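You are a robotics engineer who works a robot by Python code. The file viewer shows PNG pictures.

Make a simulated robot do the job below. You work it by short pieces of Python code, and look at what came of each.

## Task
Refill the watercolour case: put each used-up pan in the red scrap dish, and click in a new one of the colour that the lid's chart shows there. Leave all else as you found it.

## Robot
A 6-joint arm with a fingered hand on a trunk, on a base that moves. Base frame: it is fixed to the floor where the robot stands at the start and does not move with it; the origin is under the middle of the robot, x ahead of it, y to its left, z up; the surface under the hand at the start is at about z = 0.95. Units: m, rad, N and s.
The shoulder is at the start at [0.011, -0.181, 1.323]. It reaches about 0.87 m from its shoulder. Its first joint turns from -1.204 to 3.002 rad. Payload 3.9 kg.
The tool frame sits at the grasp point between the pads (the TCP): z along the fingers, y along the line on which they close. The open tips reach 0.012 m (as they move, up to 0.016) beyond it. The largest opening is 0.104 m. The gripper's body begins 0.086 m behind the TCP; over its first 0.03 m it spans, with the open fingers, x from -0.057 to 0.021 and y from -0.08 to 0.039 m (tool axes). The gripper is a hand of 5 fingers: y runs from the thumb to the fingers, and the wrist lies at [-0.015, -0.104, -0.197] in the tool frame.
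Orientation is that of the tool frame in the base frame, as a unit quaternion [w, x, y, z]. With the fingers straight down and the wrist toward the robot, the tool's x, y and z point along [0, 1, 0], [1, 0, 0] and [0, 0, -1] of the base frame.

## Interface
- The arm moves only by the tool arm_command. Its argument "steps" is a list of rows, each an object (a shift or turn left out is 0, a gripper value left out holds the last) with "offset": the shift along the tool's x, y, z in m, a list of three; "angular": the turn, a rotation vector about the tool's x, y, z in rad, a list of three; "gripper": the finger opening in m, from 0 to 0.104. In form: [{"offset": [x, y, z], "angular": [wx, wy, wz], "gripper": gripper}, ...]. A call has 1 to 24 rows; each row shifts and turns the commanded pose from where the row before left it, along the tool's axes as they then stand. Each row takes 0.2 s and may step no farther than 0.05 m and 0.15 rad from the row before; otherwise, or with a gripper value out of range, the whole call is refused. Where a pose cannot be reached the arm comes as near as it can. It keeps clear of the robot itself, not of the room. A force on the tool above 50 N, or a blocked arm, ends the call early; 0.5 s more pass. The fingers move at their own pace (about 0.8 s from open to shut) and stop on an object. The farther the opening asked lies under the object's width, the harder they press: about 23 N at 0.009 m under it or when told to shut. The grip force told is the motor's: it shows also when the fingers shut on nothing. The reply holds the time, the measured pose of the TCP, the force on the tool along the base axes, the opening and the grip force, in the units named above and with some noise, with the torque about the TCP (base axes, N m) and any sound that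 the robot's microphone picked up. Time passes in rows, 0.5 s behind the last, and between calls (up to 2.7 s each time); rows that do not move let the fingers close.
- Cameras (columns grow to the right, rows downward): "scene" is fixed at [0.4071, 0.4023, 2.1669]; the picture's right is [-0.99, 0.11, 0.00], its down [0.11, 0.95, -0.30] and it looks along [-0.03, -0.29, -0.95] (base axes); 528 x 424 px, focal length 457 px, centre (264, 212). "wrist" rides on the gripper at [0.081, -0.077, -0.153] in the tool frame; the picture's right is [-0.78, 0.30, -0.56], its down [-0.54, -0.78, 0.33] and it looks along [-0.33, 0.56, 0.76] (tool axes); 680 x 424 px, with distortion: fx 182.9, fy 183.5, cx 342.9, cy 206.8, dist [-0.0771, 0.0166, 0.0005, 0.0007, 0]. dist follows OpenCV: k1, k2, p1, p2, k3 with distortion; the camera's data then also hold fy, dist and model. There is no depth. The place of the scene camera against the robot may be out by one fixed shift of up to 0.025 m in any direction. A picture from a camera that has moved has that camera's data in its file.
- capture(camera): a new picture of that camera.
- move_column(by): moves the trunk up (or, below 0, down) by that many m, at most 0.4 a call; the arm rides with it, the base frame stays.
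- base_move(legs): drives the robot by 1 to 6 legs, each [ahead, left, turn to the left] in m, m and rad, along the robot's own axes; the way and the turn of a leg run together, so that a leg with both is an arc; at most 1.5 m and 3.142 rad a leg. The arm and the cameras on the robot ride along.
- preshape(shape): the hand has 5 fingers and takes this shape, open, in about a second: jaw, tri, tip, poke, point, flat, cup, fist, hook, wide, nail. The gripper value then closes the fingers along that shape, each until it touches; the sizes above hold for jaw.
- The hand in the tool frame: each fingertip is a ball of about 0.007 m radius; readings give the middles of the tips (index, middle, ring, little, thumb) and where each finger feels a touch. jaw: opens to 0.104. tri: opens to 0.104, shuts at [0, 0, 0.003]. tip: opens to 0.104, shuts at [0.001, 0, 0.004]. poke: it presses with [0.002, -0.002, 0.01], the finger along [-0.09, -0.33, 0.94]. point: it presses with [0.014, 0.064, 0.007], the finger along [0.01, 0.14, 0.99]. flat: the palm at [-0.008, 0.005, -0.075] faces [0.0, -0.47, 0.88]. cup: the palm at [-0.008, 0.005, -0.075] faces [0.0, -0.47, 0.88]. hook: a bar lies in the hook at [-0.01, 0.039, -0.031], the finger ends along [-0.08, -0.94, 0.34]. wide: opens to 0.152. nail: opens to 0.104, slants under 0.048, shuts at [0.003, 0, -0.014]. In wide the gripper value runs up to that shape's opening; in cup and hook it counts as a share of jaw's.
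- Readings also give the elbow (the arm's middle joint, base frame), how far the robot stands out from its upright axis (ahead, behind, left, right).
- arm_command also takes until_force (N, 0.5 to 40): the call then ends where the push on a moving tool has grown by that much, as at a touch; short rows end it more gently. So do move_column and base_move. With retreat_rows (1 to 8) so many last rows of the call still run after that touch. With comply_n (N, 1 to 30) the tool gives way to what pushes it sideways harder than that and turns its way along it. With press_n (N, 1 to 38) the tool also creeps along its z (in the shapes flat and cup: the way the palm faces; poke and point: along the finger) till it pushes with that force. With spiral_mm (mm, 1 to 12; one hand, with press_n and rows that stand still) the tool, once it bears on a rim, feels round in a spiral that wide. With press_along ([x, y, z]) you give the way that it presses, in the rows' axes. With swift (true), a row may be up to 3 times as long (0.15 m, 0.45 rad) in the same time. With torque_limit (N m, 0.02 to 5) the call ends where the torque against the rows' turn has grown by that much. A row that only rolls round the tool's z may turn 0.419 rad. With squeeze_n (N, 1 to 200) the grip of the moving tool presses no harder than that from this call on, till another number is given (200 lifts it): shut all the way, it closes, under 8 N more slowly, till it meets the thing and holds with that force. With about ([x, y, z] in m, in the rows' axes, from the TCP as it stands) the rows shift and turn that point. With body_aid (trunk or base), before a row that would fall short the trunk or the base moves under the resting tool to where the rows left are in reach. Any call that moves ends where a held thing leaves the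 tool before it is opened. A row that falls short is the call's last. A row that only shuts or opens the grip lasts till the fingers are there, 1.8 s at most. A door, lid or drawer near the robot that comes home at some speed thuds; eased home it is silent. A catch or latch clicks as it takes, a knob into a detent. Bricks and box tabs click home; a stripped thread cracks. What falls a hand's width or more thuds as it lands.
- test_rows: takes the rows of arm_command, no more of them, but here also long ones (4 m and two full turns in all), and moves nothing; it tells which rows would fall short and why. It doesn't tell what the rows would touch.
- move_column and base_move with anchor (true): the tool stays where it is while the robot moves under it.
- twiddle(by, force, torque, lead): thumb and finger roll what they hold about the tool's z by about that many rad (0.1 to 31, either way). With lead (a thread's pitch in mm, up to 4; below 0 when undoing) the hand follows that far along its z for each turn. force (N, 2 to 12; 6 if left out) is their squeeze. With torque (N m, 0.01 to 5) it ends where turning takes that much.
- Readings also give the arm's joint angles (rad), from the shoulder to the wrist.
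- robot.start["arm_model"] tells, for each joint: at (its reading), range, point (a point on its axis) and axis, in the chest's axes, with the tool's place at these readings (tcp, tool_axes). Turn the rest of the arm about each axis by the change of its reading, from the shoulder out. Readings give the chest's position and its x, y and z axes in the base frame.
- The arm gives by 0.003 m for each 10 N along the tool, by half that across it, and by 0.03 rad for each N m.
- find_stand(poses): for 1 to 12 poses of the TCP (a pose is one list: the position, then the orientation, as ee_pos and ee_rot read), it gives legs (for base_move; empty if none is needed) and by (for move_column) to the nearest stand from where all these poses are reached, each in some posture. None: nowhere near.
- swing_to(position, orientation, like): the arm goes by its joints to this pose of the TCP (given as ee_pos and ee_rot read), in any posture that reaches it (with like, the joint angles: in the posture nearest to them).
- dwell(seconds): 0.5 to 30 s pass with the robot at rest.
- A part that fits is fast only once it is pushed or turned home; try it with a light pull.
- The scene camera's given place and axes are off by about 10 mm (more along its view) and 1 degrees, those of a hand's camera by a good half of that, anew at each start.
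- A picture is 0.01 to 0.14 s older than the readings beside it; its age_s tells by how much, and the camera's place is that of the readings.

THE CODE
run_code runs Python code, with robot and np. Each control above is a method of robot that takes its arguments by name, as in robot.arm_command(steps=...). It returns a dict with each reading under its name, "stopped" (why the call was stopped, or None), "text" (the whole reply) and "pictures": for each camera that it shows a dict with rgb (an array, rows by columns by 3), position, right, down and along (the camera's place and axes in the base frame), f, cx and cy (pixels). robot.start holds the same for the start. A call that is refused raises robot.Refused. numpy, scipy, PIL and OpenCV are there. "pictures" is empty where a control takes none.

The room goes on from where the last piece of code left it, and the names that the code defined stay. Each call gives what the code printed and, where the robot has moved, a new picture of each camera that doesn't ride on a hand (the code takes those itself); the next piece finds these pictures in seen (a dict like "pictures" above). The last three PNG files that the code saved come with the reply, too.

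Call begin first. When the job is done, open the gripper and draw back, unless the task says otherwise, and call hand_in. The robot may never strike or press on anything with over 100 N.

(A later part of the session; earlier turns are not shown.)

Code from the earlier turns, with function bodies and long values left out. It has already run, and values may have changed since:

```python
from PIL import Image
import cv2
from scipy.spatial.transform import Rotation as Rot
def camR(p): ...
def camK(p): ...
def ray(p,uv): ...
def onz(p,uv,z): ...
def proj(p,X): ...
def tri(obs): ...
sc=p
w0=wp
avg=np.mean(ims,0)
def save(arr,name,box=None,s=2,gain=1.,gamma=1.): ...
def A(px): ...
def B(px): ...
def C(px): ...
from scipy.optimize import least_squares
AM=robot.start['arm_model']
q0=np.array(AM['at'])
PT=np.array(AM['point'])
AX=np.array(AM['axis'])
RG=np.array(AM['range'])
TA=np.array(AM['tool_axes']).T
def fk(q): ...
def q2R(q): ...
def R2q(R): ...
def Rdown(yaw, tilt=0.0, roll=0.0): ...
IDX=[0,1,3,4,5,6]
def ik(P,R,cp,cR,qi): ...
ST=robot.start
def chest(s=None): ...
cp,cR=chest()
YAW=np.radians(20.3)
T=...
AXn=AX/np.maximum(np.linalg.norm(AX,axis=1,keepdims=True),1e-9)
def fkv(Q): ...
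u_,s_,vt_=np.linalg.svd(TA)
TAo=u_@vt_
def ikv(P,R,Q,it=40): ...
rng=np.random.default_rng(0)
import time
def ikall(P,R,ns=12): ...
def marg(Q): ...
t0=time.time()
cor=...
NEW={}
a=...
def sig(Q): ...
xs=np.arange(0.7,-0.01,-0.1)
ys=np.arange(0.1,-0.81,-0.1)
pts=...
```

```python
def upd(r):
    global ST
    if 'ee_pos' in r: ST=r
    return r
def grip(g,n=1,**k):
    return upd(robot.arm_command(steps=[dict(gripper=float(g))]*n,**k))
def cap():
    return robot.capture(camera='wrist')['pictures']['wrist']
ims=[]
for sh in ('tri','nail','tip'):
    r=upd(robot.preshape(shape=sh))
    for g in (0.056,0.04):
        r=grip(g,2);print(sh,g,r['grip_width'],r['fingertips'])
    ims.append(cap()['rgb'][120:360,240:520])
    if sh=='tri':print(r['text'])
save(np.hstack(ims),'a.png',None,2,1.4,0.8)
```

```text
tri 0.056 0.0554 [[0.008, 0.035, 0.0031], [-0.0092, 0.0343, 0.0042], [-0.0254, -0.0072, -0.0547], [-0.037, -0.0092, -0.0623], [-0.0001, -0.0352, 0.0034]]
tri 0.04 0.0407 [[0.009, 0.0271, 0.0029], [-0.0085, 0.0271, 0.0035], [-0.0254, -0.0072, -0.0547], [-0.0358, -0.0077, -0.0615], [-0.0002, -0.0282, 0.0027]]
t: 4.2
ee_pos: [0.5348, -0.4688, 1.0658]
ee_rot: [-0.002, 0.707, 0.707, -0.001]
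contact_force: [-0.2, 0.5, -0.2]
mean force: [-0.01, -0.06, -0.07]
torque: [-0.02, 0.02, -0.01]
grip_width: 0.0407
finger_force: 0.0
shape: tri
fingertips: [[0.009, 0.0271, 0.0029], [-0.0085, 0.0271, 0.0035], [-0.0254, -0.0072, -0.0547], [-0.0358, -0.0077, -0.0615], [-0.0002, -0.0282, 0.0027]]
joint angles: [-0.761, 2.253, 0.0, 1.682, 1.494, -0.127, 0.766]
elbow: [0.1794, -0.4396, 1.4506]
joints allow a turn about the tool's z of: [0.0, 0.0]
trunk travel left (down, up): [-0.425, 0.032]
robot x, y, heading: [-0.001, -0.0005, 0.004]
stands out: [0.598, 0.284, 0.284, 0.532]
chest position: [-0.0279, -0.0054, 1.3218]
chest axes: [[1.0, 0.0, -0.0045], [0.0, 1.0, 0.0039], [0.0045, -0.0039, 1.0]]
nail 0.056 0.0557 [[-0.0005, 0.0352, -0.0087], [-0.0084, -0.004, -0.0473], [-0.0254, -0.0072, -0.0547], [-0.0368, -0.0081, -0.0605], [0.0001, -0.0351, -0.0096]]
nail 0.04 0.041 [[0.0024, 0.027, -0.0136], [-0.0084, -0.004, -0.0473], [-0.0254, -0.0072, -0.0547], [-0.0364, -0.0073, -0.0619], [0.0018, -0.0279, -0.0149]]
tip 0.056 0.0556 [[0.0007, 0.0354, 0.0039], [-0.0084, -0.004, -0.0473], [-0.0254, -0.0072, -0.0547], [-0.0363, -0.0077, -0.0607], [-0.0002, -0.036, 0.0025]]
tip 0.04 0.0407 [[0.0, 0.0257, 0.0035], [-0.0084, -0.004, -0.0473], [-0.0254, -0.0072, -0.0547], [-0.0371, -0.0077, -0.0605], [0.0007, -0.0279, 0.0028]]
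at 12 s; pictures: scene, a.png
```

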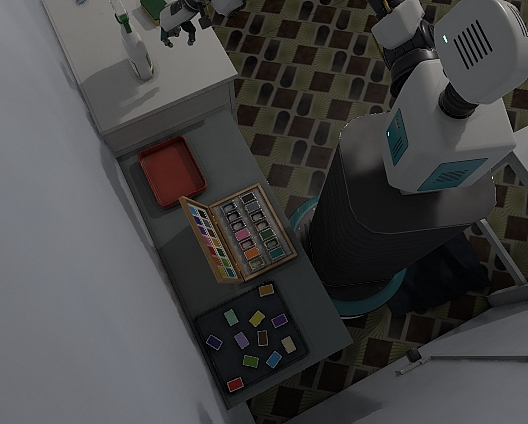

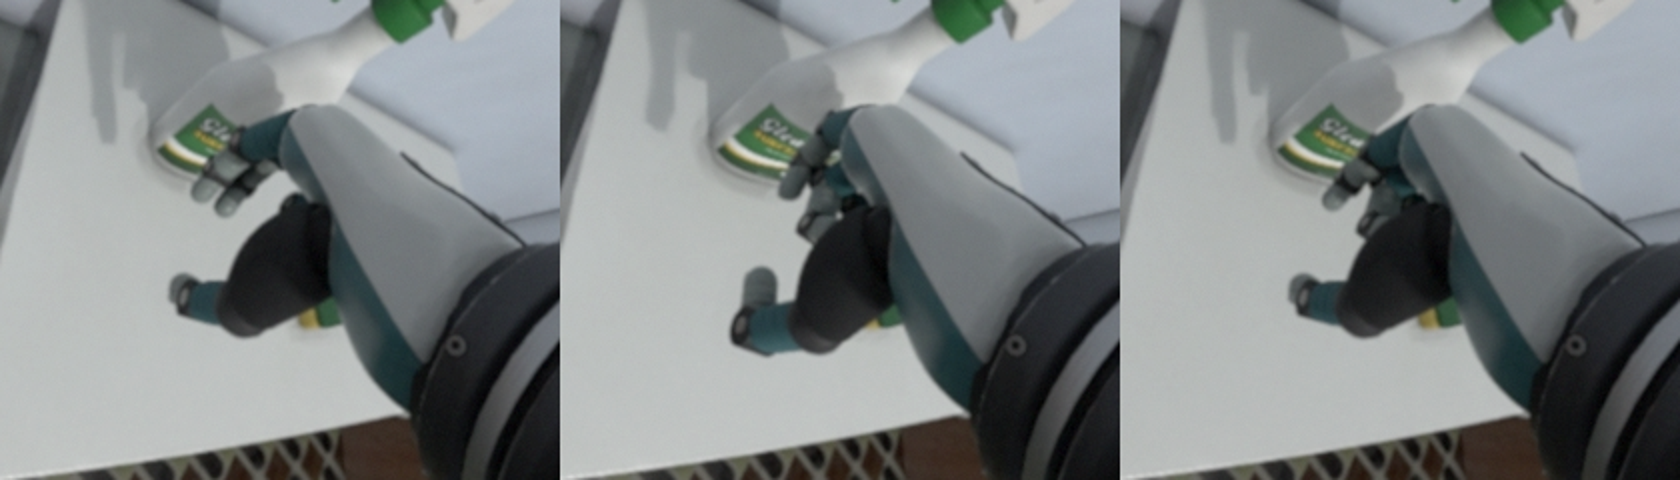

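```python
U=np.array([np.cos(YAW),np.sin(YAW),0]);V=np.array([-np.sin(YAW),np.cos(YAW),0]);Z=np.array([0,0,1.])
def uv(X): return np.array([X@U,X@V,X[2]])
def xyz(u,v,z): return u*U+v*V+z*Z
def Rz(a):
    a=np.atleast_1d(a);return Rot.from_rotvec(np.outer(a,[0,0,1])).as_matrix()
def tochest(S,P,R):
    # S: n x (ub,vb,h,dz)
    hh=S[:,2]+YAW;Rb=Rz(hh);b=np.outer(S[:,0],U)+np.outer(S[:,1],V)
    c=b+Rb@np.array([-0.027,-0.004,1.3218])+np.outer(S[:,3],Z)
    return np.einsum('nji,nj->ni',Rb,P-c),Rb.transpose(0,2,1)@R,c,Rb
def score(Q,e):
    s_,d_=sig(Q);return np.where(e<1e-3,np.minimum(marg(Q)*0.3,s_),-1),np.sign(d_)
def search(S,center,poses,ns=8,thr=0.02):
    Pc,Rc,c,Rb=tochest(S,*center)
    Q,e,pts=ikall(Pc,Rc,ns)
    Q=Q.reshape(-1,7);sc_,br=score(Q,e.ravel());si=np.repeat(np.arange(len(S)),ns)
    keep=np.where((sc_>thr)&(Q[:,0]<1.0))[0]
    _,ii=np.unique(np.c_[si[keep],(Q[keep]*3).round()],axis=0,return_index=True);keep=keep[ii]
    Q=Q[keep];si=si[keep];br=br[keep];allsc=[sc_[keep]]
    for P,R in poses:
        Pc,Rc,c,Rb=tochest(S[si],P,R)
        Q2,e,_=ikv(Pc,Rc,Q,15);s2,b2=score(Q2,e)
        allsc.append(np.where((b2==br)&(np.abs(Q2-Q).max(1)<2.0),s2,-1))
    return S[si],Q,br,np.array(allsc).T
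import itertools
SG=np.array(list(itertools.product(np.arange(0,-0.25,-0.04),np.arange(-0.2,0.21,0.04),np.radians(np.arange(0,121,10)),np.arange(0.0,-0.26,-0.05))))
casep=[(np.array([x,y,z]),Rdown(YAW)) for x,y in [(0.47,-0.049),(0.402,0.1385),(0.383,-0.01),(0.349,0.083)] for z in (0.79,0.85)]
t0=time.time()
Sx,Qx,bx,scx=search(SG,(np.array([0.41,0.04,0.81]),Rdown(YAW)),casep)
print(time.time()-t0,len(Sx))
m=scx.min(1)
for ub in np.arange(0,-0.25,-0.04):
    i=np.where(abs(Sx[:,0]-ub)<1e-6)[0];i=i[np.argsort(-m[i])[:4]]
    for j in i: print(Sx[j,:2],np.degrees(Sx[j,2]).round(),Sx[j,3].round(2),bx[j],m[j].round(3),Qx[j].round(2))
for k,(X,a) in NEW.items(): print(k,uv(X),round(a-20.3,1))
```

```text
9.12354588508606 2343
[0.  0.2] 0.0 0.0 -1.0 0.093 [-0.18  0.28  0.    1.85  0.23 -1.02  0.09]
[0.   0.16] 10.0 0.0 -1.0 0.069 [-0.36  0.35  0.    1.95  0.11 -0.96  0.37]
[0.   0.12] 10.0 0.0 -1.0 0.065 [-0.31  0.19  0.    1.96  0.01 -1.02  0.29]
[0.  0.2] 0.0 -0.05 -1.0 0.063 [-0.18  0.34  0.    2.    0.25 -1.16  0.15]
[-0.04  0.2 ] 0.0 0.0 -1.0 0.102 [-0.05  0.25  0.    1.73  0.23 -1.03  0.04]
[-0.04  0.16] 10.0 0.0 -1.0 0.086 [-0.22  0.34  0.    1.85  0.14 -0.99  0.32]
[-0.04  0.2 ] 0.0 -0.05 -1.0 0.083 [-0.04  0.29  0.    1.87  0.25 -1.18  0.09]
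[-0.04  0.12] 10.0 0.0 -1.0 0.079 [-0.19  0.19  0.    1.86  0.03 -1.03  0.26]
[-0.08  0.2 ] 0.0 0.0 -1.0 0.101 [ 0.09  0.22  0.    1.59  0.22 -1.03  0.  ]
[-0.08  0.16] 10.0 0.0 -1.0 0.101 [-0.09  0.32  0.    1.73  0.16 -1.    0.27]
[-0.08  0.2 ] 0.0 -0.05 -1.0 0.101 [ 0.09  0.25  0.    1.74  0.23 -1.18  0.05]
[-0.08  0.08] 20.0 0.0 -1.0 0.092 [-0.21  0.27  0.    1.83 -0.02 -1.03  0.49]
[-0.12  0.2 ] 0.0 -0.05 -1.0 0.105 [ 0.22  0.22  0.    1.58  0.22 -1.16  0.  ]
[-0.12  0.08] 20.0 0.0 -1.0 0.104 [-0.08  0.28  0.    1.71  0.02 -1.03  0.46]
[-0.12  0.12] 10.0 0.0 -1.0 0.101 [ 0.06  0.19  0.    1.6   0.06 -1.03  0.21]
[-0.12  0.2 ] 0.0 -0.1 -1.0 0.1 [ 0.25  0.24  0.    1.71  0.24 -1.31  0.04]
[-0.16  0.04] 20.0 0.0 -1.0 0.108 [ 0.08  0.18  0.    1.55 -0.06 -1.03  0.4 ]
[-0.16  0.08] 20.0 0.0 -1.0 0.107 [ 0.04  0.29  0.    1.57  0.04 -1.01  0.42]
[-0.16  0.12] 10.0 -0.05 -1.0 0.107 [ 0.2   0.21  0.    1.6   0.09 -1.16  0.19]
[-0.16  0.  ] 30.0 0.0 -1.0 0.107 [-0.04  0.27  0.    1.64 -0.09 -1.06  0.63]
[-0.2   0.04] 20.0 -0.05 -1.0 0.117 [ 0.21  0.21  0.    1.55 -0.01 -1.16  0.37]
[-0.2   0.12] 10.0 -0.1 -1.0 0.112 [ 0.35  0.22  0.    1.55  0.11 -1.26  0.17]
[-0.2  -0.04] 30.0 -0.05 -1.0 0.109 [ 0.14  0.22  0.    1.62 -0.11 -1.2   0.57]
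[-0.2   0.08] 20.0 -0.05 -1.0 0.107 [ 0.17  0.32  0.    1.57  0.1  -1.13  0.38]
[-0.24  0.04] 20.0 -0.1 -1.0 0.115 [ 0.36  0.24  0.    1.5   0.03 -1.26  0.34]
[-0.24 -0.08] 30.0 -0.1 -1.0 0.109 [ 0.35  0.17  0.    1.53 -0.15 -1.31  0.51]
[-0.24 -0.04] 30.0 -0.05 -1.0 0.108 [ 0.26  0.25  0.    1.46 -0.07 -1.15  0.54]
[-0.24  0.  ] 30.0 -0.05 -1.0 0.106 [ 0.2   0.35  0.    1.5   0.03 -1.14  0.55]
ochre [0.434  0.0749 0.795 ] -9.9
yellow [0.4962 0.1368 0.795 ] 21.5
violet [0.4391 0.1716 0.795 ] -0.5
dblue [0.6355 0.142  0.795 ] -58.2
brown [0.5062 0.1939 0.795 ] 68.6
green [0.5645 0.2357 0.795 ] -37.9
lblue [0.5032 0.2609 0.795 ] 24.9
red [0.6308 0.2723 0.795 ] -4.7
at 12 s; pictures: none, as the robot has not moved
```

```python
qd=np.array([-0.1,0.4,0,1.7,0.15,-1.0,0.3])
print(fk(qd)[0],fk(qd)[2])
xs=np.arange(0.75,0.1,-0.05);ys=np.arange(0.1,-0.81,-0.05)
for dz in (-0.53,-0.45,-0.37):
  out=[[] for _ in xs]
  for yw in (60,30,0,-30,-60,-90):
    G=np.array([[x,y,dz] for x in xs for y in ys])
    Q,e,pts=ikv(G,np.tile(Rdown(np.radians(yw)),(len(G),1,1)),np.tile(qd,(len(G),1)))
    s_,b_=score(Q,e);m=np.where(b_<0,s_*100,-1).reshape(len(xs),len(ys))
    for i in range(len(xs)): out[i].append(''.join('.' if v<0 else str(min(9,int(v))) for v in m[i]))
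  print('dz',dz,'yaw 60,30,0,-30,-60,-90 ; y from .1 to -.8')
  for i,x in enumerate(xs): print('%5.2f'%x,'  '.join(out[i]))
def evalst(S,poses):
    o=[];QQ=[]
    for P,R in poses:
        Pc,Rc,c,Rb=tochest(S,P,R)
        Q,e,pts=ikv(Pc,Rc,np.tile(qd,(len(S),1)),20);s_,b_=score(Q,e);o.append(np.where(b_<0,s_,-1));QQ.append(Q)
    return np.array(o).T,np.array(QQ).transpose(1,0,2)
newp=[(np.array([X[0],X[1],z]),Rdown(np.radians(a))) for k,(X,a) in NEW.items() for z in (0.79,)]
SG=np.array(list(itertools.product(np.arange(0,-0.21,-0.04),np.arange(-0.2,0.21,0.04),np.radians(np.arange(0,91,10)),np.arange(0.0,-0.21,-0.05))))
o,QQ=evalst(SG,casep+newp+[(np.array([0.61,-0.17,0.83]),Rdown(YAW-0.3))])
for nm,sl in (('case+new',slice(0,16)),('new',slice(8,16)),('all',slice(0,17)),('case+dish',[0,1,2,3,4,5,6,7,16])):
    m=o[:,sl].min(1);print(nm)
    for j in np.argsort(-m)[:6]: print(SG[j,:2],np.degrees(SG[j,2]).round(),SG[j,3].round(2),m[j].round(3),(o[j]*100).round().astype(int))
```

```text
om .1 to -.8
 0.75 ...................  ...................  ...................  ...................  ...................  ...................
 0.70 ...................  ...................  ...................  ...................  ...................  ...................
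 0.65 ...................  ..345542...........  ..13577753.........  ...1455554.........  ...................  ...................
 0.60 .2566541...........  ..24799874.........  ...247999863.......  ...0257999861......  ...024677753.......  ...................
 0.55 .136999863.........  ..0379999863.......  ...0369999975......  ....1479999984.....  ....0258999873.....  ....035777640......
 0.50 ..259999975........  ...2699999863......  ....2599999975.....  .....2699999985....  .....1479999985....  .....147999975.....
 0.45 ..0499999975.......  ...05999999862.....  ....04999999864....  .....15999999974...  .....03799999985...  .....03699999861...
 0.40 ...3899999874......  ....4999999875.....  .....39999987651...  ......49999998751..  ......26999999974..  ......25999999960..
 0.35 ...28999998763.....  ....39999976663....  .....28999975554...  ......39999997653..  ......059999999860.  ......04999999985..
 0.30 ...07999887764.....  ....19999754564....  .....18999753234...  ......28999865433..  .......49999998764.  .......38999999874.
 0.25 ....69887655552....  ....08998531...1...  .....0899741011....  ......189985321222.  .......49999876654.  .......28999998875.
 0.20 ....67875323453....  ....0777530........  ......78640........  ......0887520...03.  .......399986544331  .......189998766662
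 0.15 ....556410..343....  .....5430..........  ......431..........  ......04420........  .......377530..0121  .......179987544553
dz -0.45 yaw 60,30,0,-30,-60,-90 ; y from .1 to -.8
 0.75 ...................  ...................  ...................  ...................  ...................  ...................
 0.70 ...................  ...3442............  ..13566641.........  ....345542.........  ...................  ...................
 0.65 .245543............  .024799864.........  ...147999863.......  ...0257999750......  ...014677652.......  ...................
 0.60 .136998752.........  ..0379999863.......  ...0369999985......  ....0379999985.....  ....0258999863.....  ....03577654.......
 0.55 ..259999975........  ...2699999974......  ....1599999985.....  .....2699999985....  .....1479999985....  .....147999875.....
 0.50 ..0499999975.......  ...04999999863.....  .....4999999975....  .....05999999975...  ......3699999986...  .....03699999862...
 0.45 ...3899999875......  ....39999998752....  .....39999998764...  ......39999999863..  ......16999999985..  ......15889999863..
 0.40 ...17999987764.....  ....18998766554....  .....189987654550..  ......289998766550.  .......49999988764.  ......048779999861.
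 0.35 ....68876555552....  .....77764101342...  ......77753..0043..  ......0798641.0243.  .......39997655555.  .......38778987765.
 0.30 ....55653001243....  .....4453.....23...  ......4452.....0...  .......7763.....03.  .......299751...143  .......187676544553
 0.25 ....2223.....130...  .....113...........  ......223..........  .......444.........  .......07750.....03  .......077753....34
 0.20 ....0.0........2...  .......1...........  ......01...........  .......230.........  ........553.......1  ........6763......3
 0.15 ...............2...  ...................  ...................  .......20..........  ........33.........  ........554........
dz -0.37 yaw 60,30,0,-30,-60,-90 ; y from .1 to -.8
 0.75 ...................  ...................  ....2331...........  ......00...........  ...................  ...................
 0.70 ...................  .02587764..........  ..025799864........  ...035888752.......  .....344430........  ...................
 0.65 .24788753..........  ..147999974........  ...0369999973......  ....1479999862.....  ....035899874......  .....134442........
 0.60 .0369999863........  ...2699999862......  ....2599999975.....  .....2699999974....  .....1479999974....  .....247998752.....
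 0.55 ..1588999874.......  ...05999999863.....  ....04999999974....  .....05999999974...  ......3799999985...  .....0366789975....
 0.50 ...3668999874......  ....39999987752....  .....39999987763...  ......39999998763..  ......16999999975..  ......24445689861..
 0.45 ...14589877664.....  ....18887655554....  .....088775434441..  ......189876555551.  .......49999877764.  ......043234688750.
 0.40 ....25765444442....  .....65640...133...  ......6553.....23..  .......7764.....33.  .......397764323441  .......32112476665.
 0.35 ....1344.....33....  .....112.......2...  ......212.......10.  .......433.......10  .......18751.....13  .......120.14322343
 0.30 ....0.0.......12...  ................1..  .................2.  .......00.........2  ........431........  ........20.2......3
 0.25 ...............2...  ................1..  ...................  ..................0  ........00.........  ........40.........
 0.20 ...................  ...................  ...................  ...................  ...................  ........10.........
 0.15 ...................  ...................  ...................  ...................  ...................  ...................
case+new
[ 0.  -0.2] 0.0 0.0 -1.0 [-100 -100 -100 -100 -100 -100 -100 -100 -100 -100 -100 -100 -100 -100 -100 -100    5]
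[ 0.  -0.2] 0.0 -0.05 -1.0 [-100 -100 -100 -100 -100 -100 -100 -100 -100 -100 -100 -100 -100 -100 -100 -100    4]
[ 0.  -0.2] 0.0 -0.1 -1.0 [-100 -100 -100 -100 -100 -100 -100 -100 -100 -100 -100 -100 -100 -100 -100 -100    4]
[ 0.  -0.2] 0.0 -0.15 -1.0 [-100 -100 -100 -100 -100 -100 -100 -100 -100 -100 -100 -100 -100 -100 -100 -100    3]
[ 0.  -0.2] 0.0 -0.2 -1.0 [-100 -100 -100 -100 -100 -100 -100 -100 -100 -100 -100 -100 -100 -100 -100 -100    2]
[ 0.  -0.2] 10.0 0.0 -1.0 [-100 -100 -100 -100 -100 -100 -100 -100 -100 -100 -100 -100 -100 -100 -100 -100   11]
new
[0.   0.16] 50.0 0.0 0.099 [-100 -100    4 -100 -100 -100 -100 -100   11   12   12   10   10   13   13   11 -100]
[0.   0.12] 50.0 -0.05 0.097 [-100 -100    5 -100 -100 -100 -100 -100   10   10   12   10   10   13   13   12 -100]
[0.  0.2] 40.0 0.0 0.095 [-100 -100    7 -100 -100 -100    1 -100   12   12   12    9   11   12   13   11 -100]
[0.   0.16] 40.0 -0.05 0.094 [-100 -100    5 -100 -100 -100    0 -100   10   11    9   11   11   10   11   12 -100]
[0.   0.08] 60.0 0.0 0.094 [-100 -100    6    1 -100 -100    2 -100   12   12   12    9   10   12   13   11 -100]
[0.   0.12] 50.0 0.0 0.092 [-100 -100    9    3 -100 -100    3 -100   12   12   12    9   11   12   13   10 -100]
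all
[ 0.  -0.2] 0.0 0.0 -1.0 [-100 -100 -100 -100 -100 -100 -100 -100 -100 -100 -100 -100 -100 -100 -100 -100    5]
[ 0.  -0.2] 0.0 -0.05 -1.0 [-100 -100 -100 -100 -100 -100 -100 -100 -100 -100 -100 -100 -100 -100 -100 -100    4]
[ 0.  -0.2] 0.0 -0.1 -1.0 [-100 -100 -100 -100 -100 -100 -100 -100 -100 -100 -100 -100 -100 -100 -100 -100    4]
[ 0.  -0.2] 0.0 -0.15 -1.0 [-100 -100 -100 -100 -100 -100 -100 -100 -100 -100 -100 -100 -100 -100 -100 -100    3]
[ 0.  -0.2] 0.0 -0.2 -1.0 [-100 -100 -100 -100 -100 -100 -100 -100 -100 -100 -100 -100 -100 -100 -100 -100    2]
[ 0.  -0.2] 10.0 0.0 -1.0 [-100 -100 -100 -100 -100 -100 -100 -100 -100 -100 -100 -100 -100 -100 -100 -100   11]
case+dish
[-0.2  -0.16] 40.0 -0.05 0.089 [  13   11   11   12   13   12   10   10    6 -100 -100 -100 -100 -100 -100 -100    9]
[-0.2  -0.16] 40.0 0.0 0.089 [  13   13    9   11   13   13   10   10 -100 -100 -100 -100 -100 -100 -100 -100    9]
[-0.16 -0.12] 40.0 0.0 0.089 [  13   11   11   12   13   12   10   10    8 -100 -100 -100 -100 -100 -100 -100    9]
[-0.2  -0.08] 30.0 -0.05 0.088 [  13   12   10   10   13   12    9    9    7 -100 -100 -100 -100 -100 -100 -100    9]
[-0.12  0.04] 20.0 -0.05 0.088 [  12    9   10    9   12    9   10    9    4    6    0 -100    2 -100    2 -100    9]
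[-0.2  -0.08] 30.0 -0.1 0.087 [  12   10   10   10   12   11    9    9    6 -100    4 -100 -100 -100 -100 -100    9]
at 12 s; pictures: none, as the robot has not moved
```

```python
def overlay(rgb,p,polys,name,box=None,s=3,gain=1.4,gamma=0.7,dots=None):
    a=np.clip(255*(np.clip(rgb.astype(float)*gain,0,255)/255)**gamma,0,255).astype(np.uint8)
    if box is None: box=(0,0,a.shape[1],a.shape[0])
    im=Image.fromarray(a).crop(box);im=np.array(im.resize((int(im.width*s),int(im.height*s)),Image.BICUBIC))
    cols=[(255,255,0),(0,255,255),(255,0,255),(0,255,0),(255,128,0)]
    for i,P in enumerate(polys):
        q=(proj(p,np.array(P))-np.array(box[:2])+.5)*s-.5
        if len(q)==1: cv2.circle(im,tuple(int(round(x)) for x in q[0]),2,cols[i%5],-1)
        else: cv2.polylines(im,[np.round(q*16).astype(np.int32)],True,cols[i%5],1,cv2.LINE_AA,4)
    if name: Image.fromarray(im).save(name)
    return im
th=np.linspace(0,2*np.pi,60)
circ=lambda c,r,z:np.c_[c[0]+r*np.cos(th),c[1]+r*np.sin(th),z+0*th]
overlay(avg,sc,[circ((0,0),0.284,0),circ((0,0),0.284,0.2),circ(xyz(-0.06,0.06,0),0.284,0)],'a.png',(260,100,528,400),4,2.0,0.6)
for q in [(775,608),(790,637),(982,572),(930,465),(962,440)]: print(onz(sc,C(q),0),uv(onz(sc,C(q),0)))
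print(onz(sc,C((1025,262)),0.75))
for ub in (0,-0.02,-0.04,-0.06,-0.08):
  for vb in (0.0,0.04,0.08,0.12):
    SG=np.array(list(itertools.product([ub],[vb],np.radians(np.arange(0,91,5)),[0.02,-0.02,-0.06])))
    o,QQ=evalst(SG,casep+newp+[(np.array([0.61,-0.17,0.83]),Rdown(YAW-0.3))])
    s=''
    for nm,sl in (('case',slice(0,8)),('new',slice(8,16))):
        m=o[:,sl].min(1);j=m.argmax();s+=' %s h=%d dz=%.2f m=%.3f'%(nm,round(np.degrees(SG[j,2])),SG[j,3],m[j])
    print(ub,vb,s)
```

```text
[-0.1903  0.2432  0.    ] [-0.0941  0.2941  0.    ]
[-0.2123  0.3123  0.    ] [-0.0907  0.3665  0.    ]
[-0.6928  0.2145  0.    ] [-0.5753  0.4416  0.    ]
[-0.6333 -0.0551  0.    ] [-0.613   0.1681  0.    ]
[-0.7271 -0.1088  0.    ] [-0.7197  0.1502  0.    ]
[-0.5219 -0.2318  0.75  ]
0 0.0  case h=35 dz=0.02 m=0.048 new h=70 dz=-0.02 m=0.087
0 0.04  case h=25 dz=0.02 m=0.051 new h=65 dz=-0.02 m=0.094
0 0.08  case h=20 dz=0.02 m=0.073 new h=60 dz=-0.02 m=0.099
0 0.12  case h=15 dz=0.02 m=0.079 new h=55 dz=-0.02 m=0.102
-0.02 0.0  case h=35 dz=0.02 m=0.056 new h=65 dz=-0.06 m=0.084
-0.02 0.04  case h=25 dz=0.02 m=0.066 new h=60 dz=-0.06 m=0.088
-0.02 0.08  case h=20 dz=0.02 m=0.081 new h=55 dz=-0.06 m=0.094
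-0.02 0.12  case h=15 dz=0.02 m=0.089 new h=45 dz=-0.06 m=0.095
-0.04 0.0  case h=30 dz=0.02 m=0.061 new h=70 dz=-0.06 m=0.077
-0.04 0.04  case h=25 dz=0.02 m=0.081 new h=60 dz=-0.06 m=0.082
-0.04 0.08  case h=20 dz=0.02 m=0.090 new h=55 dz=-0.06 m=0.087
-0.04 0.12  case h=15 dz=0.02 m=0.095 new h=50 dz=-0.06 m=0.090
-0.06 0.0  case h=30 dz=0.02 m=0.077 new h=70 dz=-0.06 m=0.068
-0.06 0.04  case h=25 dz=0.02 m=0.092 new h=65 dz=-0.06 m=0.075
-0.06 0.08  case h=20 dz=0.02 m=0.098 new h=60 dz=-0.06 m=0.075
-0.06 0.12  case h=15 dz=0.02 m=0.101 new h=50 dz=-0.06 m=0.078
-0.08 0.0  case h=30 dz=0.02 m=0.091 new h=70 dz=-0.06 m=0.054
-0.08 0.04  case h=25 dz=0.02 m=0.099 new h=65 dz=-0.06 m=0.062
-0.08 0.08  case h=20 dz=0.02 m=0.104 new h=60 dz=-0.06 m=0.067
-0.08 0.12  case h=15 dz=0.02 m=0.105 new h=55 dz=-0.06 m=0.071
at 12 s; pictures: a.png
```

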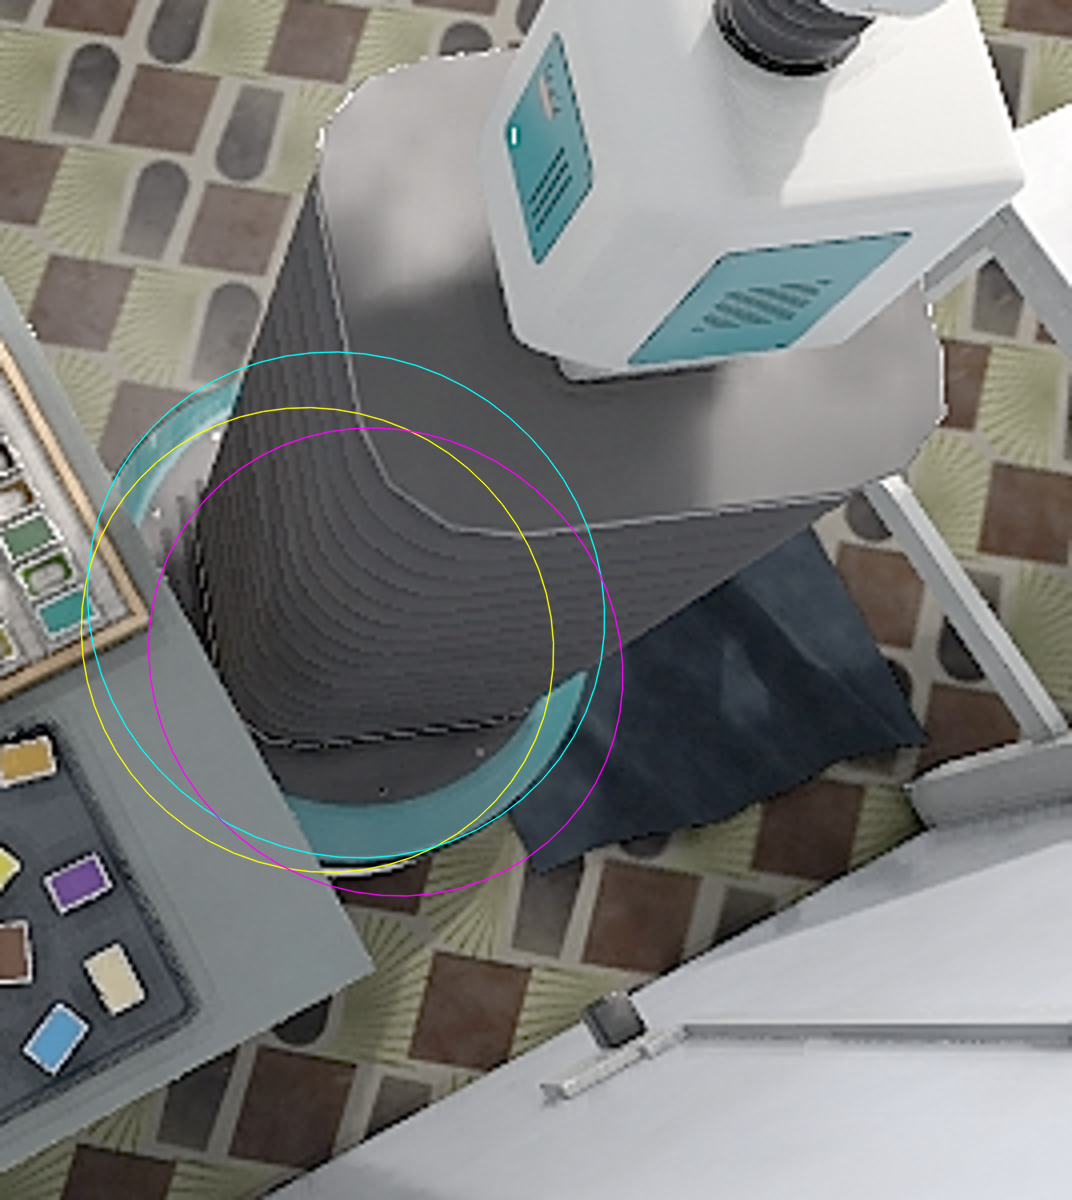

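```python
def D(px): return np.array([260,100])+np.array(px)/4-0.375
for z in (0.9,1.0,1.05,1.1):
    X=np.array([onz(sc,D(q),z) for q in [(360,425),(385,480),(455,527),(530,535),(895,470),(945,410),(320,140),(370,80)]]);print(z,X[:,:2].round(3).tolist())
for z in (0.2,0.25,0.3):
    print(z,np.array([onz(sc,D(q),z) for q in [(215,660),(240,720),(275,743),(520,717)]])[:,:2].round(3).tolist())
print('bottle',tri([(sc,C((290,150))),(w0,np.array((680,405))/2)]),tri([(sc,C((248,45))),(w0,np.array((882,250))/2)]))
cp,cR=chest()
qa=np.array(ST['joint angles'])
for P in ([0.45,-0.25,1.08],[0.5,-0.3,1.05],[0.48,-0.2,1.05]):
    qb,e,pts=ikv(cR.T@(np.array(P)-cp)[None].T[:,0][None].T.T.T if False else (cR.T@(np.array(P)-cp))[None],(cR.T@Rdown(0))[None],qd[None])
    print(P,qb,e,score(qb,e))
    Qs=qa+(qb[0]-qa)*np.linspace(0,1,6)[:,None]
    a,b,pts,_=fkv(Qs);print(np.c_[a@cR.T+cp,pts[:,3]@cR.T+cp,pts[:,5]@cR.T+cp].round(2))
```

```text
0.9 [[0.113, 0.02], [0.102, 0.063], [0.059, 0.103], [0.006, 0.115], [-0.266, 0.097], [-0.313, 0.056], [0.106, -0.21], [0.059, -0.257]]
1.0 [[0.137, 0.05], [0.126, 0.09], [0.086, 0.127], [0.038, 0.138], [-0.212, 0.121], [-0.257, 0.083], [0.13, -0.162], [0.087, -0.205]]
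1.05 [[0.148, 0.065], [0.139, 0.103], [0.1, 0.139], [0.054, 0.149], [-0.186, 0.133], [-0.228, 0.097], [0.142, -0.138], [0.1, -0.179]]
1.1 [[0.16, 0.08], [0.151, 0.117], [0.114, 0.151], [0.07, 0.161], [-0.159, 0.145], [-0.2, 0.111], [0.153, -0.114], [0.114, -0.153]]
0.2 [[0.153, 0.057], [0.135, 0.125], [0.101, 0.153], [-0.165, 0.155]]
0.25 [[0.159, 0.066], [0.142, 0.132], [0.109, 0.16], [-0.151, 0.161]]
0.3 [[0.166, 0.075], [0.149, 0.139], [0.117, 0.166], [-0.136, 0.167]]
bottle (array([ 0.7035, -0.5164,  0.8778]), [0.010920254536713015, 0.010920254536713053]) (array([ 0.6862, -0.491 ,  1.1512]), [0.00799764766782523, 0.007997647667825368])
[0.45, -0.25, 1.08] [[ 0.3864  0.1295  0.      2.2257  0.135  -1.9575  0.0848]] [0.] (array([0.0149]), array([-1.]))
[[ 0.53 -0.47  1.07  0.18 -0.44  1.45  0.43 -0.48  1.27]
 [ 0.45 -0.52  1.04  0.08 -0.5   1.38  0.36 -0.52  1.24]
 [ 0.42 -0.5   1.    0.02 -0.51  1.26  0.33 -0.49  1.2 ]
 [ 0.43 -0.44  0.99  0.03 -0.46  1.14  0.34 -0.43  1.19]
 [ 0.45 -0.35  1.02  0.08 -0.36  1.05  0.35 -0.35  1.22]
 [ 0.45 -0.25  1.08  0.16 -0.22  1.03  0.35 -0.27  1.28]]
[0.5, -0.3, 1.05] [[ 0.4002  0.3171  0.      2.0006  0.311  -1.731   0.1317]] [0.] (array([0.0828]), array([-1.]))
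[[ 0.53 -0.47  1.07  0.18 -0.44  1.45  0.43 -0.48  1.27]
 [ 0.47 -0.53  1.06  0.09 -0.5   1.39  0.37 -0.53  1.26]
 [ 0.44 -0.54  1.02  0.03 -0.51  1.28  0.34 -0.52  1.22]
 [ 0.44 -0.49  1.    0.03 -0.48  1.17  0.34 -0.48  1.2 ]
 [ 0.47 -0.41  1.    0.08 -0.4   1.08  0.37 -0.4   1.2 ]
 [ 0.5  -0.3   1.05  0.16 -0.28  1.04  0.4  -0.32  1.25]]
[0.48, -0.2, 1.05] [[ 0.4036 -0.1327  0.      2.0686 -0.1329 -1.8186 -0.0654]] [0.] (array([0.0566]), array([-1.]))
[[ 0.53 -0.47  1.07  0.18 -0.44  1.45  0.43 -0.48  1.27]
 [ 0.46 -0.53  1.03  0.07 -0.51  1.37  0.36 -0.53  1.23]
 [ 0.42 -0.52  0.98  0.01 -0.5   1.23  0.32 -0.51  1.18]
 [ 0.44 -0.45  0.95  0.03 -0.42  1.1   0.34 -0.43  1.15]
 [ 0.47 -0.33  0.97  0.09 -0.29  1.02  0.36 -0.32  1.17]
 [ 0.48 -0.2   1.05  0.17 -0.14  1.03  0.38 -0.21  1.25]]
at 12 s; pictures: none, as the robot has not moved
```

```python
def pose(s=None):
    s=s or ST
    return np.array(s['ee_pos']),q2R(s['ee_rot'])
def rows_to(P0,R0,P1,R1,step=0.04,astep=0.12,g=None,nmin=1):
    rv=Rot.from_matrix(R0.T@R1).as_rotvec()
    n=max(nmin,int(np.ceil(np.linalg.norm(P1-P0)/step)),int(np.ceil(np.linalg.norm(rv)/astep)))
    rows=[];R=R0.copy();dR=Rot.from_rotvec(rv/n).as_matrix()
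    for i in range(n):
        r=dict(offset=[float(x) for x in R.T@(P1-P0)/n],angular=[float(x) for x in rv/n])
        if g is not None: r['gripper']=float(g)
        rows.append(r);R=R@dR
    return rows
def qplan(P,R,qi=None):
    cp,cR=chest()
    Q,e,pts=ikv((cR.T@(np.array(P)-cp))[None],(cR.T@R)[None],(qd if qi is None else np.array(qi))[None])
    return Q[0],float(score(Q,e)[0][0]),pts[0]@cR.T+cp
P,R=pose()
print(robot.test_rows(steps=rows_to(P,R,P+[0,0,0.06],R))['text'])
qa2=qplan(P+[0,0,0.06],R,ST['joint angles'])[0];print(qa2)
cp,cR=chest()
for Pt,Rt in (([0.55,-0.33,1.12],Rdown(0)),([0.53,-0.33,1.12],Rdown(0,0.3)),([0.53,-0.33,1.12],Rdown(0,-0.3))):
    qb,s_,_=qplan(Pt,Rt);print(qb,s_,Rt[:,2])
    for q_ in (qa,qa2):
        Qs=q_+(qb-q_)*np.linspace(0,1,8)[:,None]
        a,b,pts,_=fkv(Qs);print((a@cR.T+cp).round(2).tolist())
```

```text
every row is in reach
fingertips at the last pose, as now bent (base frame): [[0.558, -0.466, 1.123], [0.528, -0.475, 1.174], [0.525, -0.491, 1.182], [0.524, -0.503, 1.188], [0.504, -0.466, 1.124]]
[-0.6327  2.3504  0.      1.639   2.1648 -0.2496  0.1934]
[ 0.6751  0.3554  0.      1.794   0.3656 -1.8056  0.0791] 0.06047363366899922 [ 0.  0. -1.]
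[[0.53, -0.47, 1.07], [0.5, -0.53, 1.09], [0.47, -0.57, 1.08], [0.46, -0.57, 1.06], [0.47, -0.55, 1.05], [0.49, -0.49, 1.05], [0.53, -0.42, 1.07], [0.55, -0.33, 1.12]]
[[0.53, -0.47, 1.13], [0.49, -0.52, 1.13], [0.45, -0.55, 1.11], [0.44, -0.55, 1.08], [0.46, -0.52, 1.05], [0.49, -0.48, 1.05], [0.53, -0.41, 1.07], [0.55, -0.33, 1.12]]
[ 0.827   0.2954  0.      1.5569  0.2952 -2.0071 -0.0033] -1.0 [-0.2955  0.     -0.9553]
[[0.53, -0.47, 1.07], [0.5, -0.55, 1.1], [0.46, -0.61, 1.1], [0.44, -0.63, 1.07], [0.45, -0.6, 1.04], [0.48, -0.54, 1.03], [0.51, -0.44, 1.05], [0.54, -0.33, 1.11]]
[[0.53, -0.47, 1.13], [0.49, -0.54, 1.14], [0.45, -0.58, 1.12], [0.44, -0.59, 1.08], [0.45, -0.57, 1.05], [0.48, -0.51, 1.04], [0.52, -0.43, 1.06], [0.54, -0.33, 1.11]]
[ 0.3694  0.5231  0.      2.0865  0.4344 -1.4511  0.2505] 0.07911313945531222 [ 0.2955  0.     -0.9553]
[[0.53, -0.47, 1.07], [0.49, -0.5, 1.07], [0.47, -0.52, 1.06], [0.46, -0.51, 1.05], [0.47, -0.48, 1.04], [0.49, -0.44, 1.05], [0.51, -0.39, 1.08], [0.53, -0.33, 1.12]]
[[0.53, -0.47, 1.13], [0.49, -0.5, 1.11], [0.46, -0.5, 1.08], [0.45, -0.49, 1.06], [0.46, -0.46, 1.05], [0.48, -0.42, 1.05], [0.51, -0.38, 1.08], [0.53, -0.33, 1.12]]
at 12 s; pictures: scene
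```

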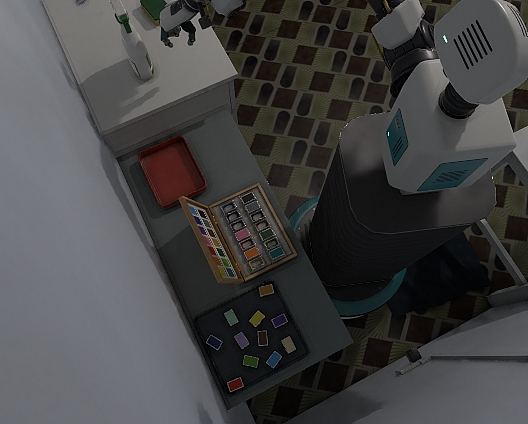

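```python
Pt=np.array([0.53,-0.33,1.12]);Rt=Rdown(0,-0.3)
qb=qplan(Pt,Rt)[0]
r=upd(robot.swing_to(position=Pt.tolist(),orientation=R2q(Rt),like=qb.tolist()));print(r['text'])
def test(Pt,Rt):
    P,R=pose();rw=rows_to(P,R,np.array(Pt),Rt,0.1,0.3)
    return robot.test_rows(steps=rw)['text'].split('fingertips')[0].strip()
for Pt,yw in [([0.45,-0.3,0.82],0),([0.45,-0.25,0.82],-20),([0.45,-0.2,0.82],0),([0.45,-0.15,0.82],0),([0.35,-0.3,0.82],-20),([0.35,-0.25,0.82],-20),([0.55,-0.15,0.82],0),([0.55,-0.1,0.82],0),([0.4,-0.25,0.88],-20),([0.4,-0.3,0.88],-20),([0.3,-0.35,0.88],-20)]:
    q,s_,pts=qplan(Pt,Rdown(np.radians(yw)));print(Pt,yw,q.round(2),round(s_,3),pts[3].round(3),test(Pt,Rdown(np.radians(yw)))[:200])
```

```text
t: 15.0
ee_pos: [0.5295, -0.3317, 1.1191]
ee_rot: [0.104, 0.7, 0.699, 0.105]
contact_force: [-0.3, 0.1, 1.1]
torque: [0.05, -0.04, 0.04]
grip_width: 0.0412
finger_force: 0.1
shape: tip
fingertips: [[0.0, 0.0257, 0.0035], [-0.0084, -0.004, -0.0473], [-0.0254, -0.0072, -0.0547], [-0.0371, -0.0077, -0.0605], [0.0007, -0.0279, 0.0028]]
joint angles: [-0.623, 2.147, 0.0, 2.007, 0.007, -0.436, 2.138]
elbow: [0.1447, -0.4582, 1.4506]
trunk travel left (down, up): [-0.425, 0.032]
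robot x, y, heading: [-0.001, -0.0005, 0.004]
stands out: [0.571, 0.284, 0.284, 0.542]
chest position: [-0.0283, -0.005, 1.3218]
chest axes: [[1.0, 0.0, -0.0042], [0.0, 1.0, 0.0035], [0.0042, -0.0035, 1.0]]
[0.45, -0.3, 0.82] 0 [ 0.    0.23  0.    1.72  0.21 -1.07  0.04] 0.13 [ 0.04  -0.257  1.001] would fall short: row 3, 4 (row 3: joint 1 at its end (1 is at the shoulder); short by 0.036 m and 0.035 rad; another posture of the arm reaches the last pose; with body_aid the robot looks for a plac
[0.45, -0.25, 0.82] -20 [ 0.02 -0.04  0.    1.69 -0.27 -1.1   0.38] 0.108 [ 0.045 -0.168  0.993] would fall short: row 3, 4 (row 3: joint 1, 2 at its end (1 is at the shoulder); short by 0.045 m and 0.052 rad; the last pose is in reach with the trunk moved by -0.1 m; with body_aid the robot looks
[0.45, -0.2, 0.82] 0 [ 0.01 -0.09  0.    1.74 -0.08 -1.1  -0.02] 0.093 [ 0.043 -0.151  0.993] would fall short: row 3, 4 (row 3: joint 1, 2 at its end (1 is at the shoulder); short by 0.048 m and 0.035 rad; the last pose is in reach with the trunk moved by -0.1 m; with body_aid the robot looks
[0.45, -0.15, 0.82] 0 [ 0.01 -0.25  0.    1.71 -0.23 -1.07 -0.04] 0.046 [ 0.044 -0.1    1.002] would fall short: row 3, 4 (row 3: joint 2 at its end (1 is at the shoulder); short by 0.092 m and 0.07 rad; no clear posture reaches the last pose from here; it does with the base 0.071 m ahead and 0
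[0.35, -0.3, 0.82] -20 [-0.3   0.16  0.    1.97 -0.13 -1.07  0.47] 0.119 [-0.06  -0.233  1.002] would fall short: row 3, 4 (row 3: joint 1 at its end (1 is at the shoulder); short by 0.037 m and 0.052 rad; another posture of the arm reaches the last pose; with body_aid the robot looks for a plac
[0.35, -0.25, 0.82] -20 [-0.28 -0.05  0.    1.98 -0.27 -1.08  0.37] 0.104 [-0.055 -0.163  0.997] would fall short: row 3, 4 (row 3: joint 1 at its end (1 is at the shoulder); short by 0.047 m and 0.052 rad; the last pose is in reach with the trunk moved by -0.15 m; with body_aid the robot looks f
[0.55, -0.15, 0.82] 0 [ 0.32 -0.18  0.    1.33 -0.2  -1.    0.05] 0.066 [ 0.139 -0.122  1.022] would fall short: row 2, 3, 4 (row 2: joint 2 at its end (1 is at the shoulder); short by 0.044 m and 0.035 rad; no clear posture reaches the last pose from here; it does with the base 0.071 m ahead a
[0.55, -0.1, 0.82] 0 [ 0.32 -0.29  0.    1.28 -0.33 -0.96  0.1 ] 0.034 [ 0.138 -0.087  1.031] would fall short: row 2, 3, 4 (row 2: joint 2 at its end (1 is at the shoulder); short by 0.068 m and 0.052 rad; no clear posture reaches the last pose from here; it does with the base 0.0 m ahead and
[0.4, -0.25, 0.88] -20 [-0.1  -0.06  0.    2.02 -0.26 -1.3   0.31] 0.103 [ 0.007 -0.162  0.991] would fall short: row 3 (row 3: joint 1 at its end (1 is at the shoulder); short by 0.06 m and 0.087 rad; the last pose is in reach with the trunk moved by -0.05 m; with body_aid the robot looks for a
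[0.4, -0.3, 0.88] -20 [-0.12  0.16  0.    2.02 -0.09 -1.3   0.42] 0.109 [ 0.001 -0.236  0.995] would fall short: row 3 (row 3: joint 1 at its end (1 is at the shoulder); short by 0.049 m and 0.07 rad; another posture of the arm reaches the last pose; with body_aid the robot looks for a place fr
[0.3, -0.35, 0.88] -20 [-0.57  0.6   0.    2.23  0.04 -1.09  0.81] 0.061 [-0.112 -0.367  1.076] would fall short: row 4 (row 4: joint 1 at its end (1 is at the shoulder); short by 0.034 m and 0.052 rad; another posture of the arm reaches the last pose; with body_aid the robot looks for a place f
at 15 s; pictures: scene
```

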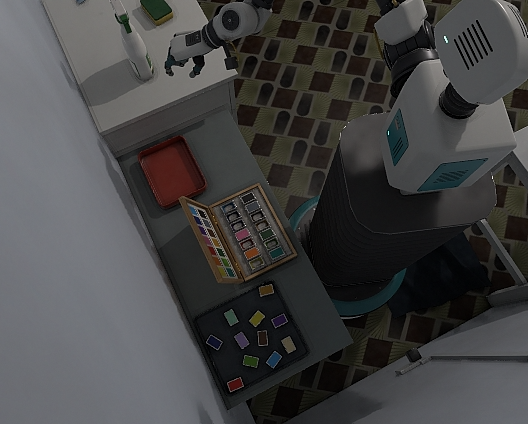

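```python
qa=np.array(ST['joint angles']);cp,cR=chest()
for Pt,Rt in (([0.5,-0.33,1.05],Rdown(0)),([0.5,-0.35,1.0],Rdown(0)),([0.48,-0.33,1.03],Rdown(0,-0.3)),([0.55,-0.36,1.05],Rdown(0,-0.3)),([0.55,-0.3,1.05],Rdown(0,-0.5))):
    qb,s_,pts=qplan(Pt,Rt);print(Pt,qb,s_,pts[3])
    Qs=qa+(qb-qa)*np.linspace(0,1,8)[:,None]
    a,b,pts,_=fkv(Qs);print('  ',(a@cR.T+cp).round(2).tolist())
    print('  ',test(Pt,Rt))
    Q,e,_=ikall((cR.T@(np.array(Pt)-cp))[None],(cR.T@Rt)[None],60);print(np.unique(Q[0][e[0]<1e-3].round(1),axis=0))
```

```text
[0.5, -0.33, 1.05] [ 0.3803  0.447   0.      1.978   0.4324 -1.6715  0.173 ] 0.08750905567405638 [ 0.1481 -0.3243  1.0564]
   [[0.53, -0.33, 1.12], [0.54, -0.41, 1.17], [0.52, -0.48, 1.18], [0.5, -0.52, 1.16], [0.48, -0.53, 1.12], [0.48, -0.49, 1.08], [0.48, -0.42, 1.05], [0.5, -0.33, 1.05]]
   every row is in reach
[[-0.8  2.3  0.   2.   0.4 -0.3  1.9]
 [-0.8  2.5  0.   1.7 -1.4  0.1 -2.4]
 [ 0.4  0.4  0.   2.   0.4 -1.7  0.2]]
[0.5, -0.35, 1.0] [ 0.2845  0.4888  0.      1.899   0.4556 -1.4991  0.1523] 0.09699301029851977 [ 0.1203 -0.3367  1.0505]
   [[0.53, -0.33, 1.12], [0.54, -0.41, 1.16], [0.52, -0.48, 1.17], [0.5, -0.52, 1.15], [0.48, -0.53, 1.1], [0.47, -0.51, 1.06], [0.48, -0.44, 1.02], [0.5, -0.35, 1.0]]
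   every row is in reach
[[-0.9  2.3  0.   1.8 -0.  -0.2  2.3]
 [ 0.3  0.5  0.   1.9  0.5 -1.5  0.2]]
[0.48, -0.33, 1.03] [ 0.0089  0.6016  0.      2.1614  0.3729 -1.1591  0.351 ] 0.07259665175938639 [ 0.0419 -0.3686  1.0502]
   [[0.53, -0.33, 1.12], [0.52, -0.38, 1.14], [0.51, -0.42, 1.13], [0.5, -0.44, 1.12], [0.48, -0.44, 1.09], [0.48, -0.42, 1.07], [0.47, -0.39, 1.04], [0.48, -0.33, 1.03]]
   every row is in reach
[[-0.8  2.   0.   2.  -0.4 -0.6  2.4]
 [ 0.   0.6  0.   2.2  0.4 -1.2  0.4]
 [ 0.   1.1  0.   1.9 -2.4  0.9 -2.7]]
[0.55, -0.36, 1.05] [ 0.2835  0.5377  0.      1.9046  0.4471 -1.2003  0.181 ] 0.10194070547904138 [ 0.1178 -0.3508  1.058 ]
   [[0.53, -0.33, 1.12], [0.54, -0.4, 1.16], [0.53, -0.46, 1.17], [0.51, -0.5, 1.16], [0.51, -0.51, 1.13], [0.51, -0.49, 1.09], [0.52, -0.44, 1.06], [0.55, -0.36, 1.05]]
   every row is in reach
[[-0.9  2.3  0.   1.7 -0.6 -0.3  2.9]
 [ 0.3  0.5  0.   1.9  0.4 -1.2  0.2]]
[0.55, -0.3, 1.05] [ 0.1766  0.3244  0.      2.0119  0.2119 -1.0248  0.1599] 0.10925349473924552 [ 0.094  -0.2868  1.0191]
   [[0.53, -0.33, 1.12], [0.53, -0.39, 1.14], [0.52, -0.43, 1.15], [0.51, -0.46, 1.13], [0.5, -0.46, 1.1], [0.51, -0.43, 1.07], [0.53, -0.38, 1.05], [0.55, -0.3, 1.05]]
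   every row is in reach
[[-1.   2.4  0.   1.9 -0.6 -0.8  2.9]
 [ 0.2  0.3  0.   2.   0.2 -1.   0.2]
 [ 0.2  0.8  0.   1.8 -2.6  0.8 -2.9]]
at 15 s; pictures: scene
```

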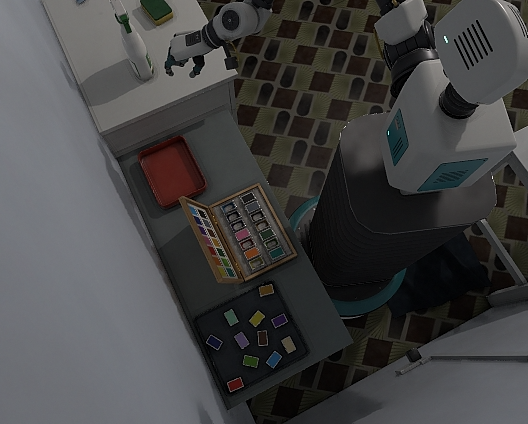

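```python
Pt=np.array([0.48,-0.33,1.03]);Rt=Rdown(0,-0.3)
qb=qplan(Pt,Rt)[0]
try:
    r=upd(robot.swing_to(position=Pt.tolist(),orientation=R2q(Rt),like=qb.tolist()));print(r['text'])
except robot.Refused as e: print('refused',e)
```

```text
t: 19.0
ee_pos: [0.4792, -0.3301, 1.0303]
ee_rot: [0.106, 0.699, 0.699, 0.106]
contact_force: [0.1, 0.7, -0.3]
torque: [0.0, 0.02, -0.03]
grip_width: 0.0412
finger_force: 0.2
shape: tip
fingertips: [[0.0, 0.0257, 0.0035], [-0.0084, -0.004, -0.0473], [-0.0254, -0.0072, -0.0547], [-0.0371, -0.0077, -0.0605], [0.0007, -0.0279, 0.0028]]
joint angles: [0.012, 0.593, 0.0, 2.173, 0.367, -1.175, 0.349]
elbow: [0.0436, -0.3655, 1.05]
trunk travel left (down, up): [-0.425, 0.032]
robot x, y, heading: [-0.001, -0.0005, 0.004]
stands out: [0.52, 0.284, 0.284, 0.444]
chest position: [-0.0288, -0.0044, 1.3215]
chest axes: [[1.0, 0.0, -0.0039], [0.0, 1.0, 0.003], [0.0039, -0.003, 1.0]]
at 19 s; pictures: scene
```

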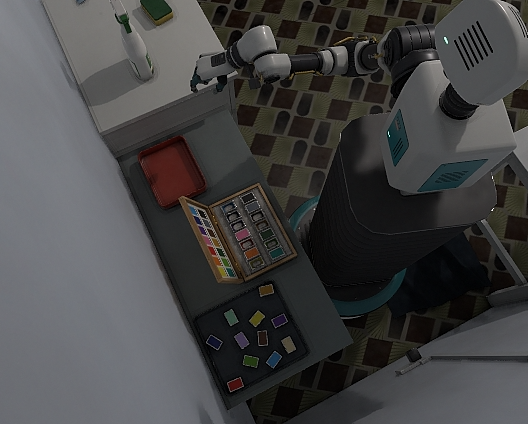

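```python
for Pt,yw in [([0.45,-0.3,0.82],0),([0.45,-0.28,0.82],-20),([0.45,-0.25,0.82],-20),([0.45,-0.25,0.82],0),([0.35,-0.3,0.82],-20),([0.35,-0.28,0.82],-20),([0.55,-0.25,0.82],0),([0.55,-0.2,0.82],0),([0.4,-0.28,0.88],-20),([0.4,-0.3,0.88],-20),([0.3,-0.35,0.88],-20),([0.55,-0.25,0.95],0),([0.55,-0.2,0.95],0)]:
    q,s_,pts=qplan(Pt,Rdown(np.radians(yw)));print(Pt,yw,q.round(2),round(s_,3),pts[3].round(3),test(Pt,Rdown(np.radians(yw)))[:130])
w1=cap();save(w1['rgb'],'a.png',None,2,1.3,0.8)
```

```text
[0.45, -0.3, 0.82] 0 [ 0.    0.23  0.    1.72  0.21 -1.07  0.04] 0.13 [ 0.04  -0.257  1.001] every row is in reach
[0.45, -0.28, 0.82] -20 [ 0.02  0.05  0.    1.69 -0.18 -1.1   0.4 ] 0.13 [ 0.044 -0.199  0.993] every row is in reach
[0.45, -0.25, 0.82] -20 [ 0.02 -0.04  0.    1.69 -0.27 -1.1   0.39] 0.109 [ 0.045 -0.168  0.992] would fall short: row 3 (row 3: the arm would meet the robot's body; short by 0.026 m and 0.052 rad; the last pose is in reach wit
[0.45, -0.25, 0.82] 0 [ 0.01  0.07  0.    1.74  0.07 -1.1   0.01] 0.131 [ 0.041 -0.205  0.993] every row is in reach
[0.35, -0.3, 0.82] -20 [-0.3   0.16  0.    1.97 -0.12 -1.07  0.47] 0.119 [-0.06  -0.234  1.002] every row is in reach
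[0.35, -0.28, 0.82] -20 [-0.29  0.07  0.    1.98 -0.18 -1.08  0.43] 0.119 [-0.058 -0.206  0.998] every row is in reach
[0.55, -0.25, 0.82] 0 [ 0.32  0.05  0.    1.35  0.06 -1.02 -0.01] 0.134 [ 0.142 -0.198  1.018] every row is in reach
[0.55, -0.2, 0.82] 0 [ 0.32 -0.06  0.    1.35 -0.07 -1.02  0.02] 0.101 [ 0.14  -0.159  1.018] every row is in reach
[0.4, -0.28, 0.88] -20 [-0.11  0.08  0.    2.02 -0.15 -1.31  0.38] 0.111 [ 0.004 -0.206  0.991] every row is in reach
[0.4, -0.3, 0.88] -20 [-0.12  0.17  0.    2.02 -0.09 -1.3   0.42] 0.109 [ 0.001 -0.236  0.995] every row is in reach
[0.3, -0.35, 0.88] -20 [-0.56  0.6   0.    2.23  0.04 -1.09  0.81] 0.061 [-0.112 -0.368  1.076] every row is in reach
[0.55, -0.25, 0.95] 0 [ 0.4   0.07  0.    1.67  0.07 -1.42  0.01] 0.136 [ 0.164 -0.203  1.029] every row is in reach
[0.55, -0.2, 0.95] 0 [ 0.4  -0.08  0.    1.67 -0.08 -1.42 -0.01] 0.096 [ 0.165 -0.153  1.03 ] every row is in reach
at 19 s; pictures: scene, a.png
```

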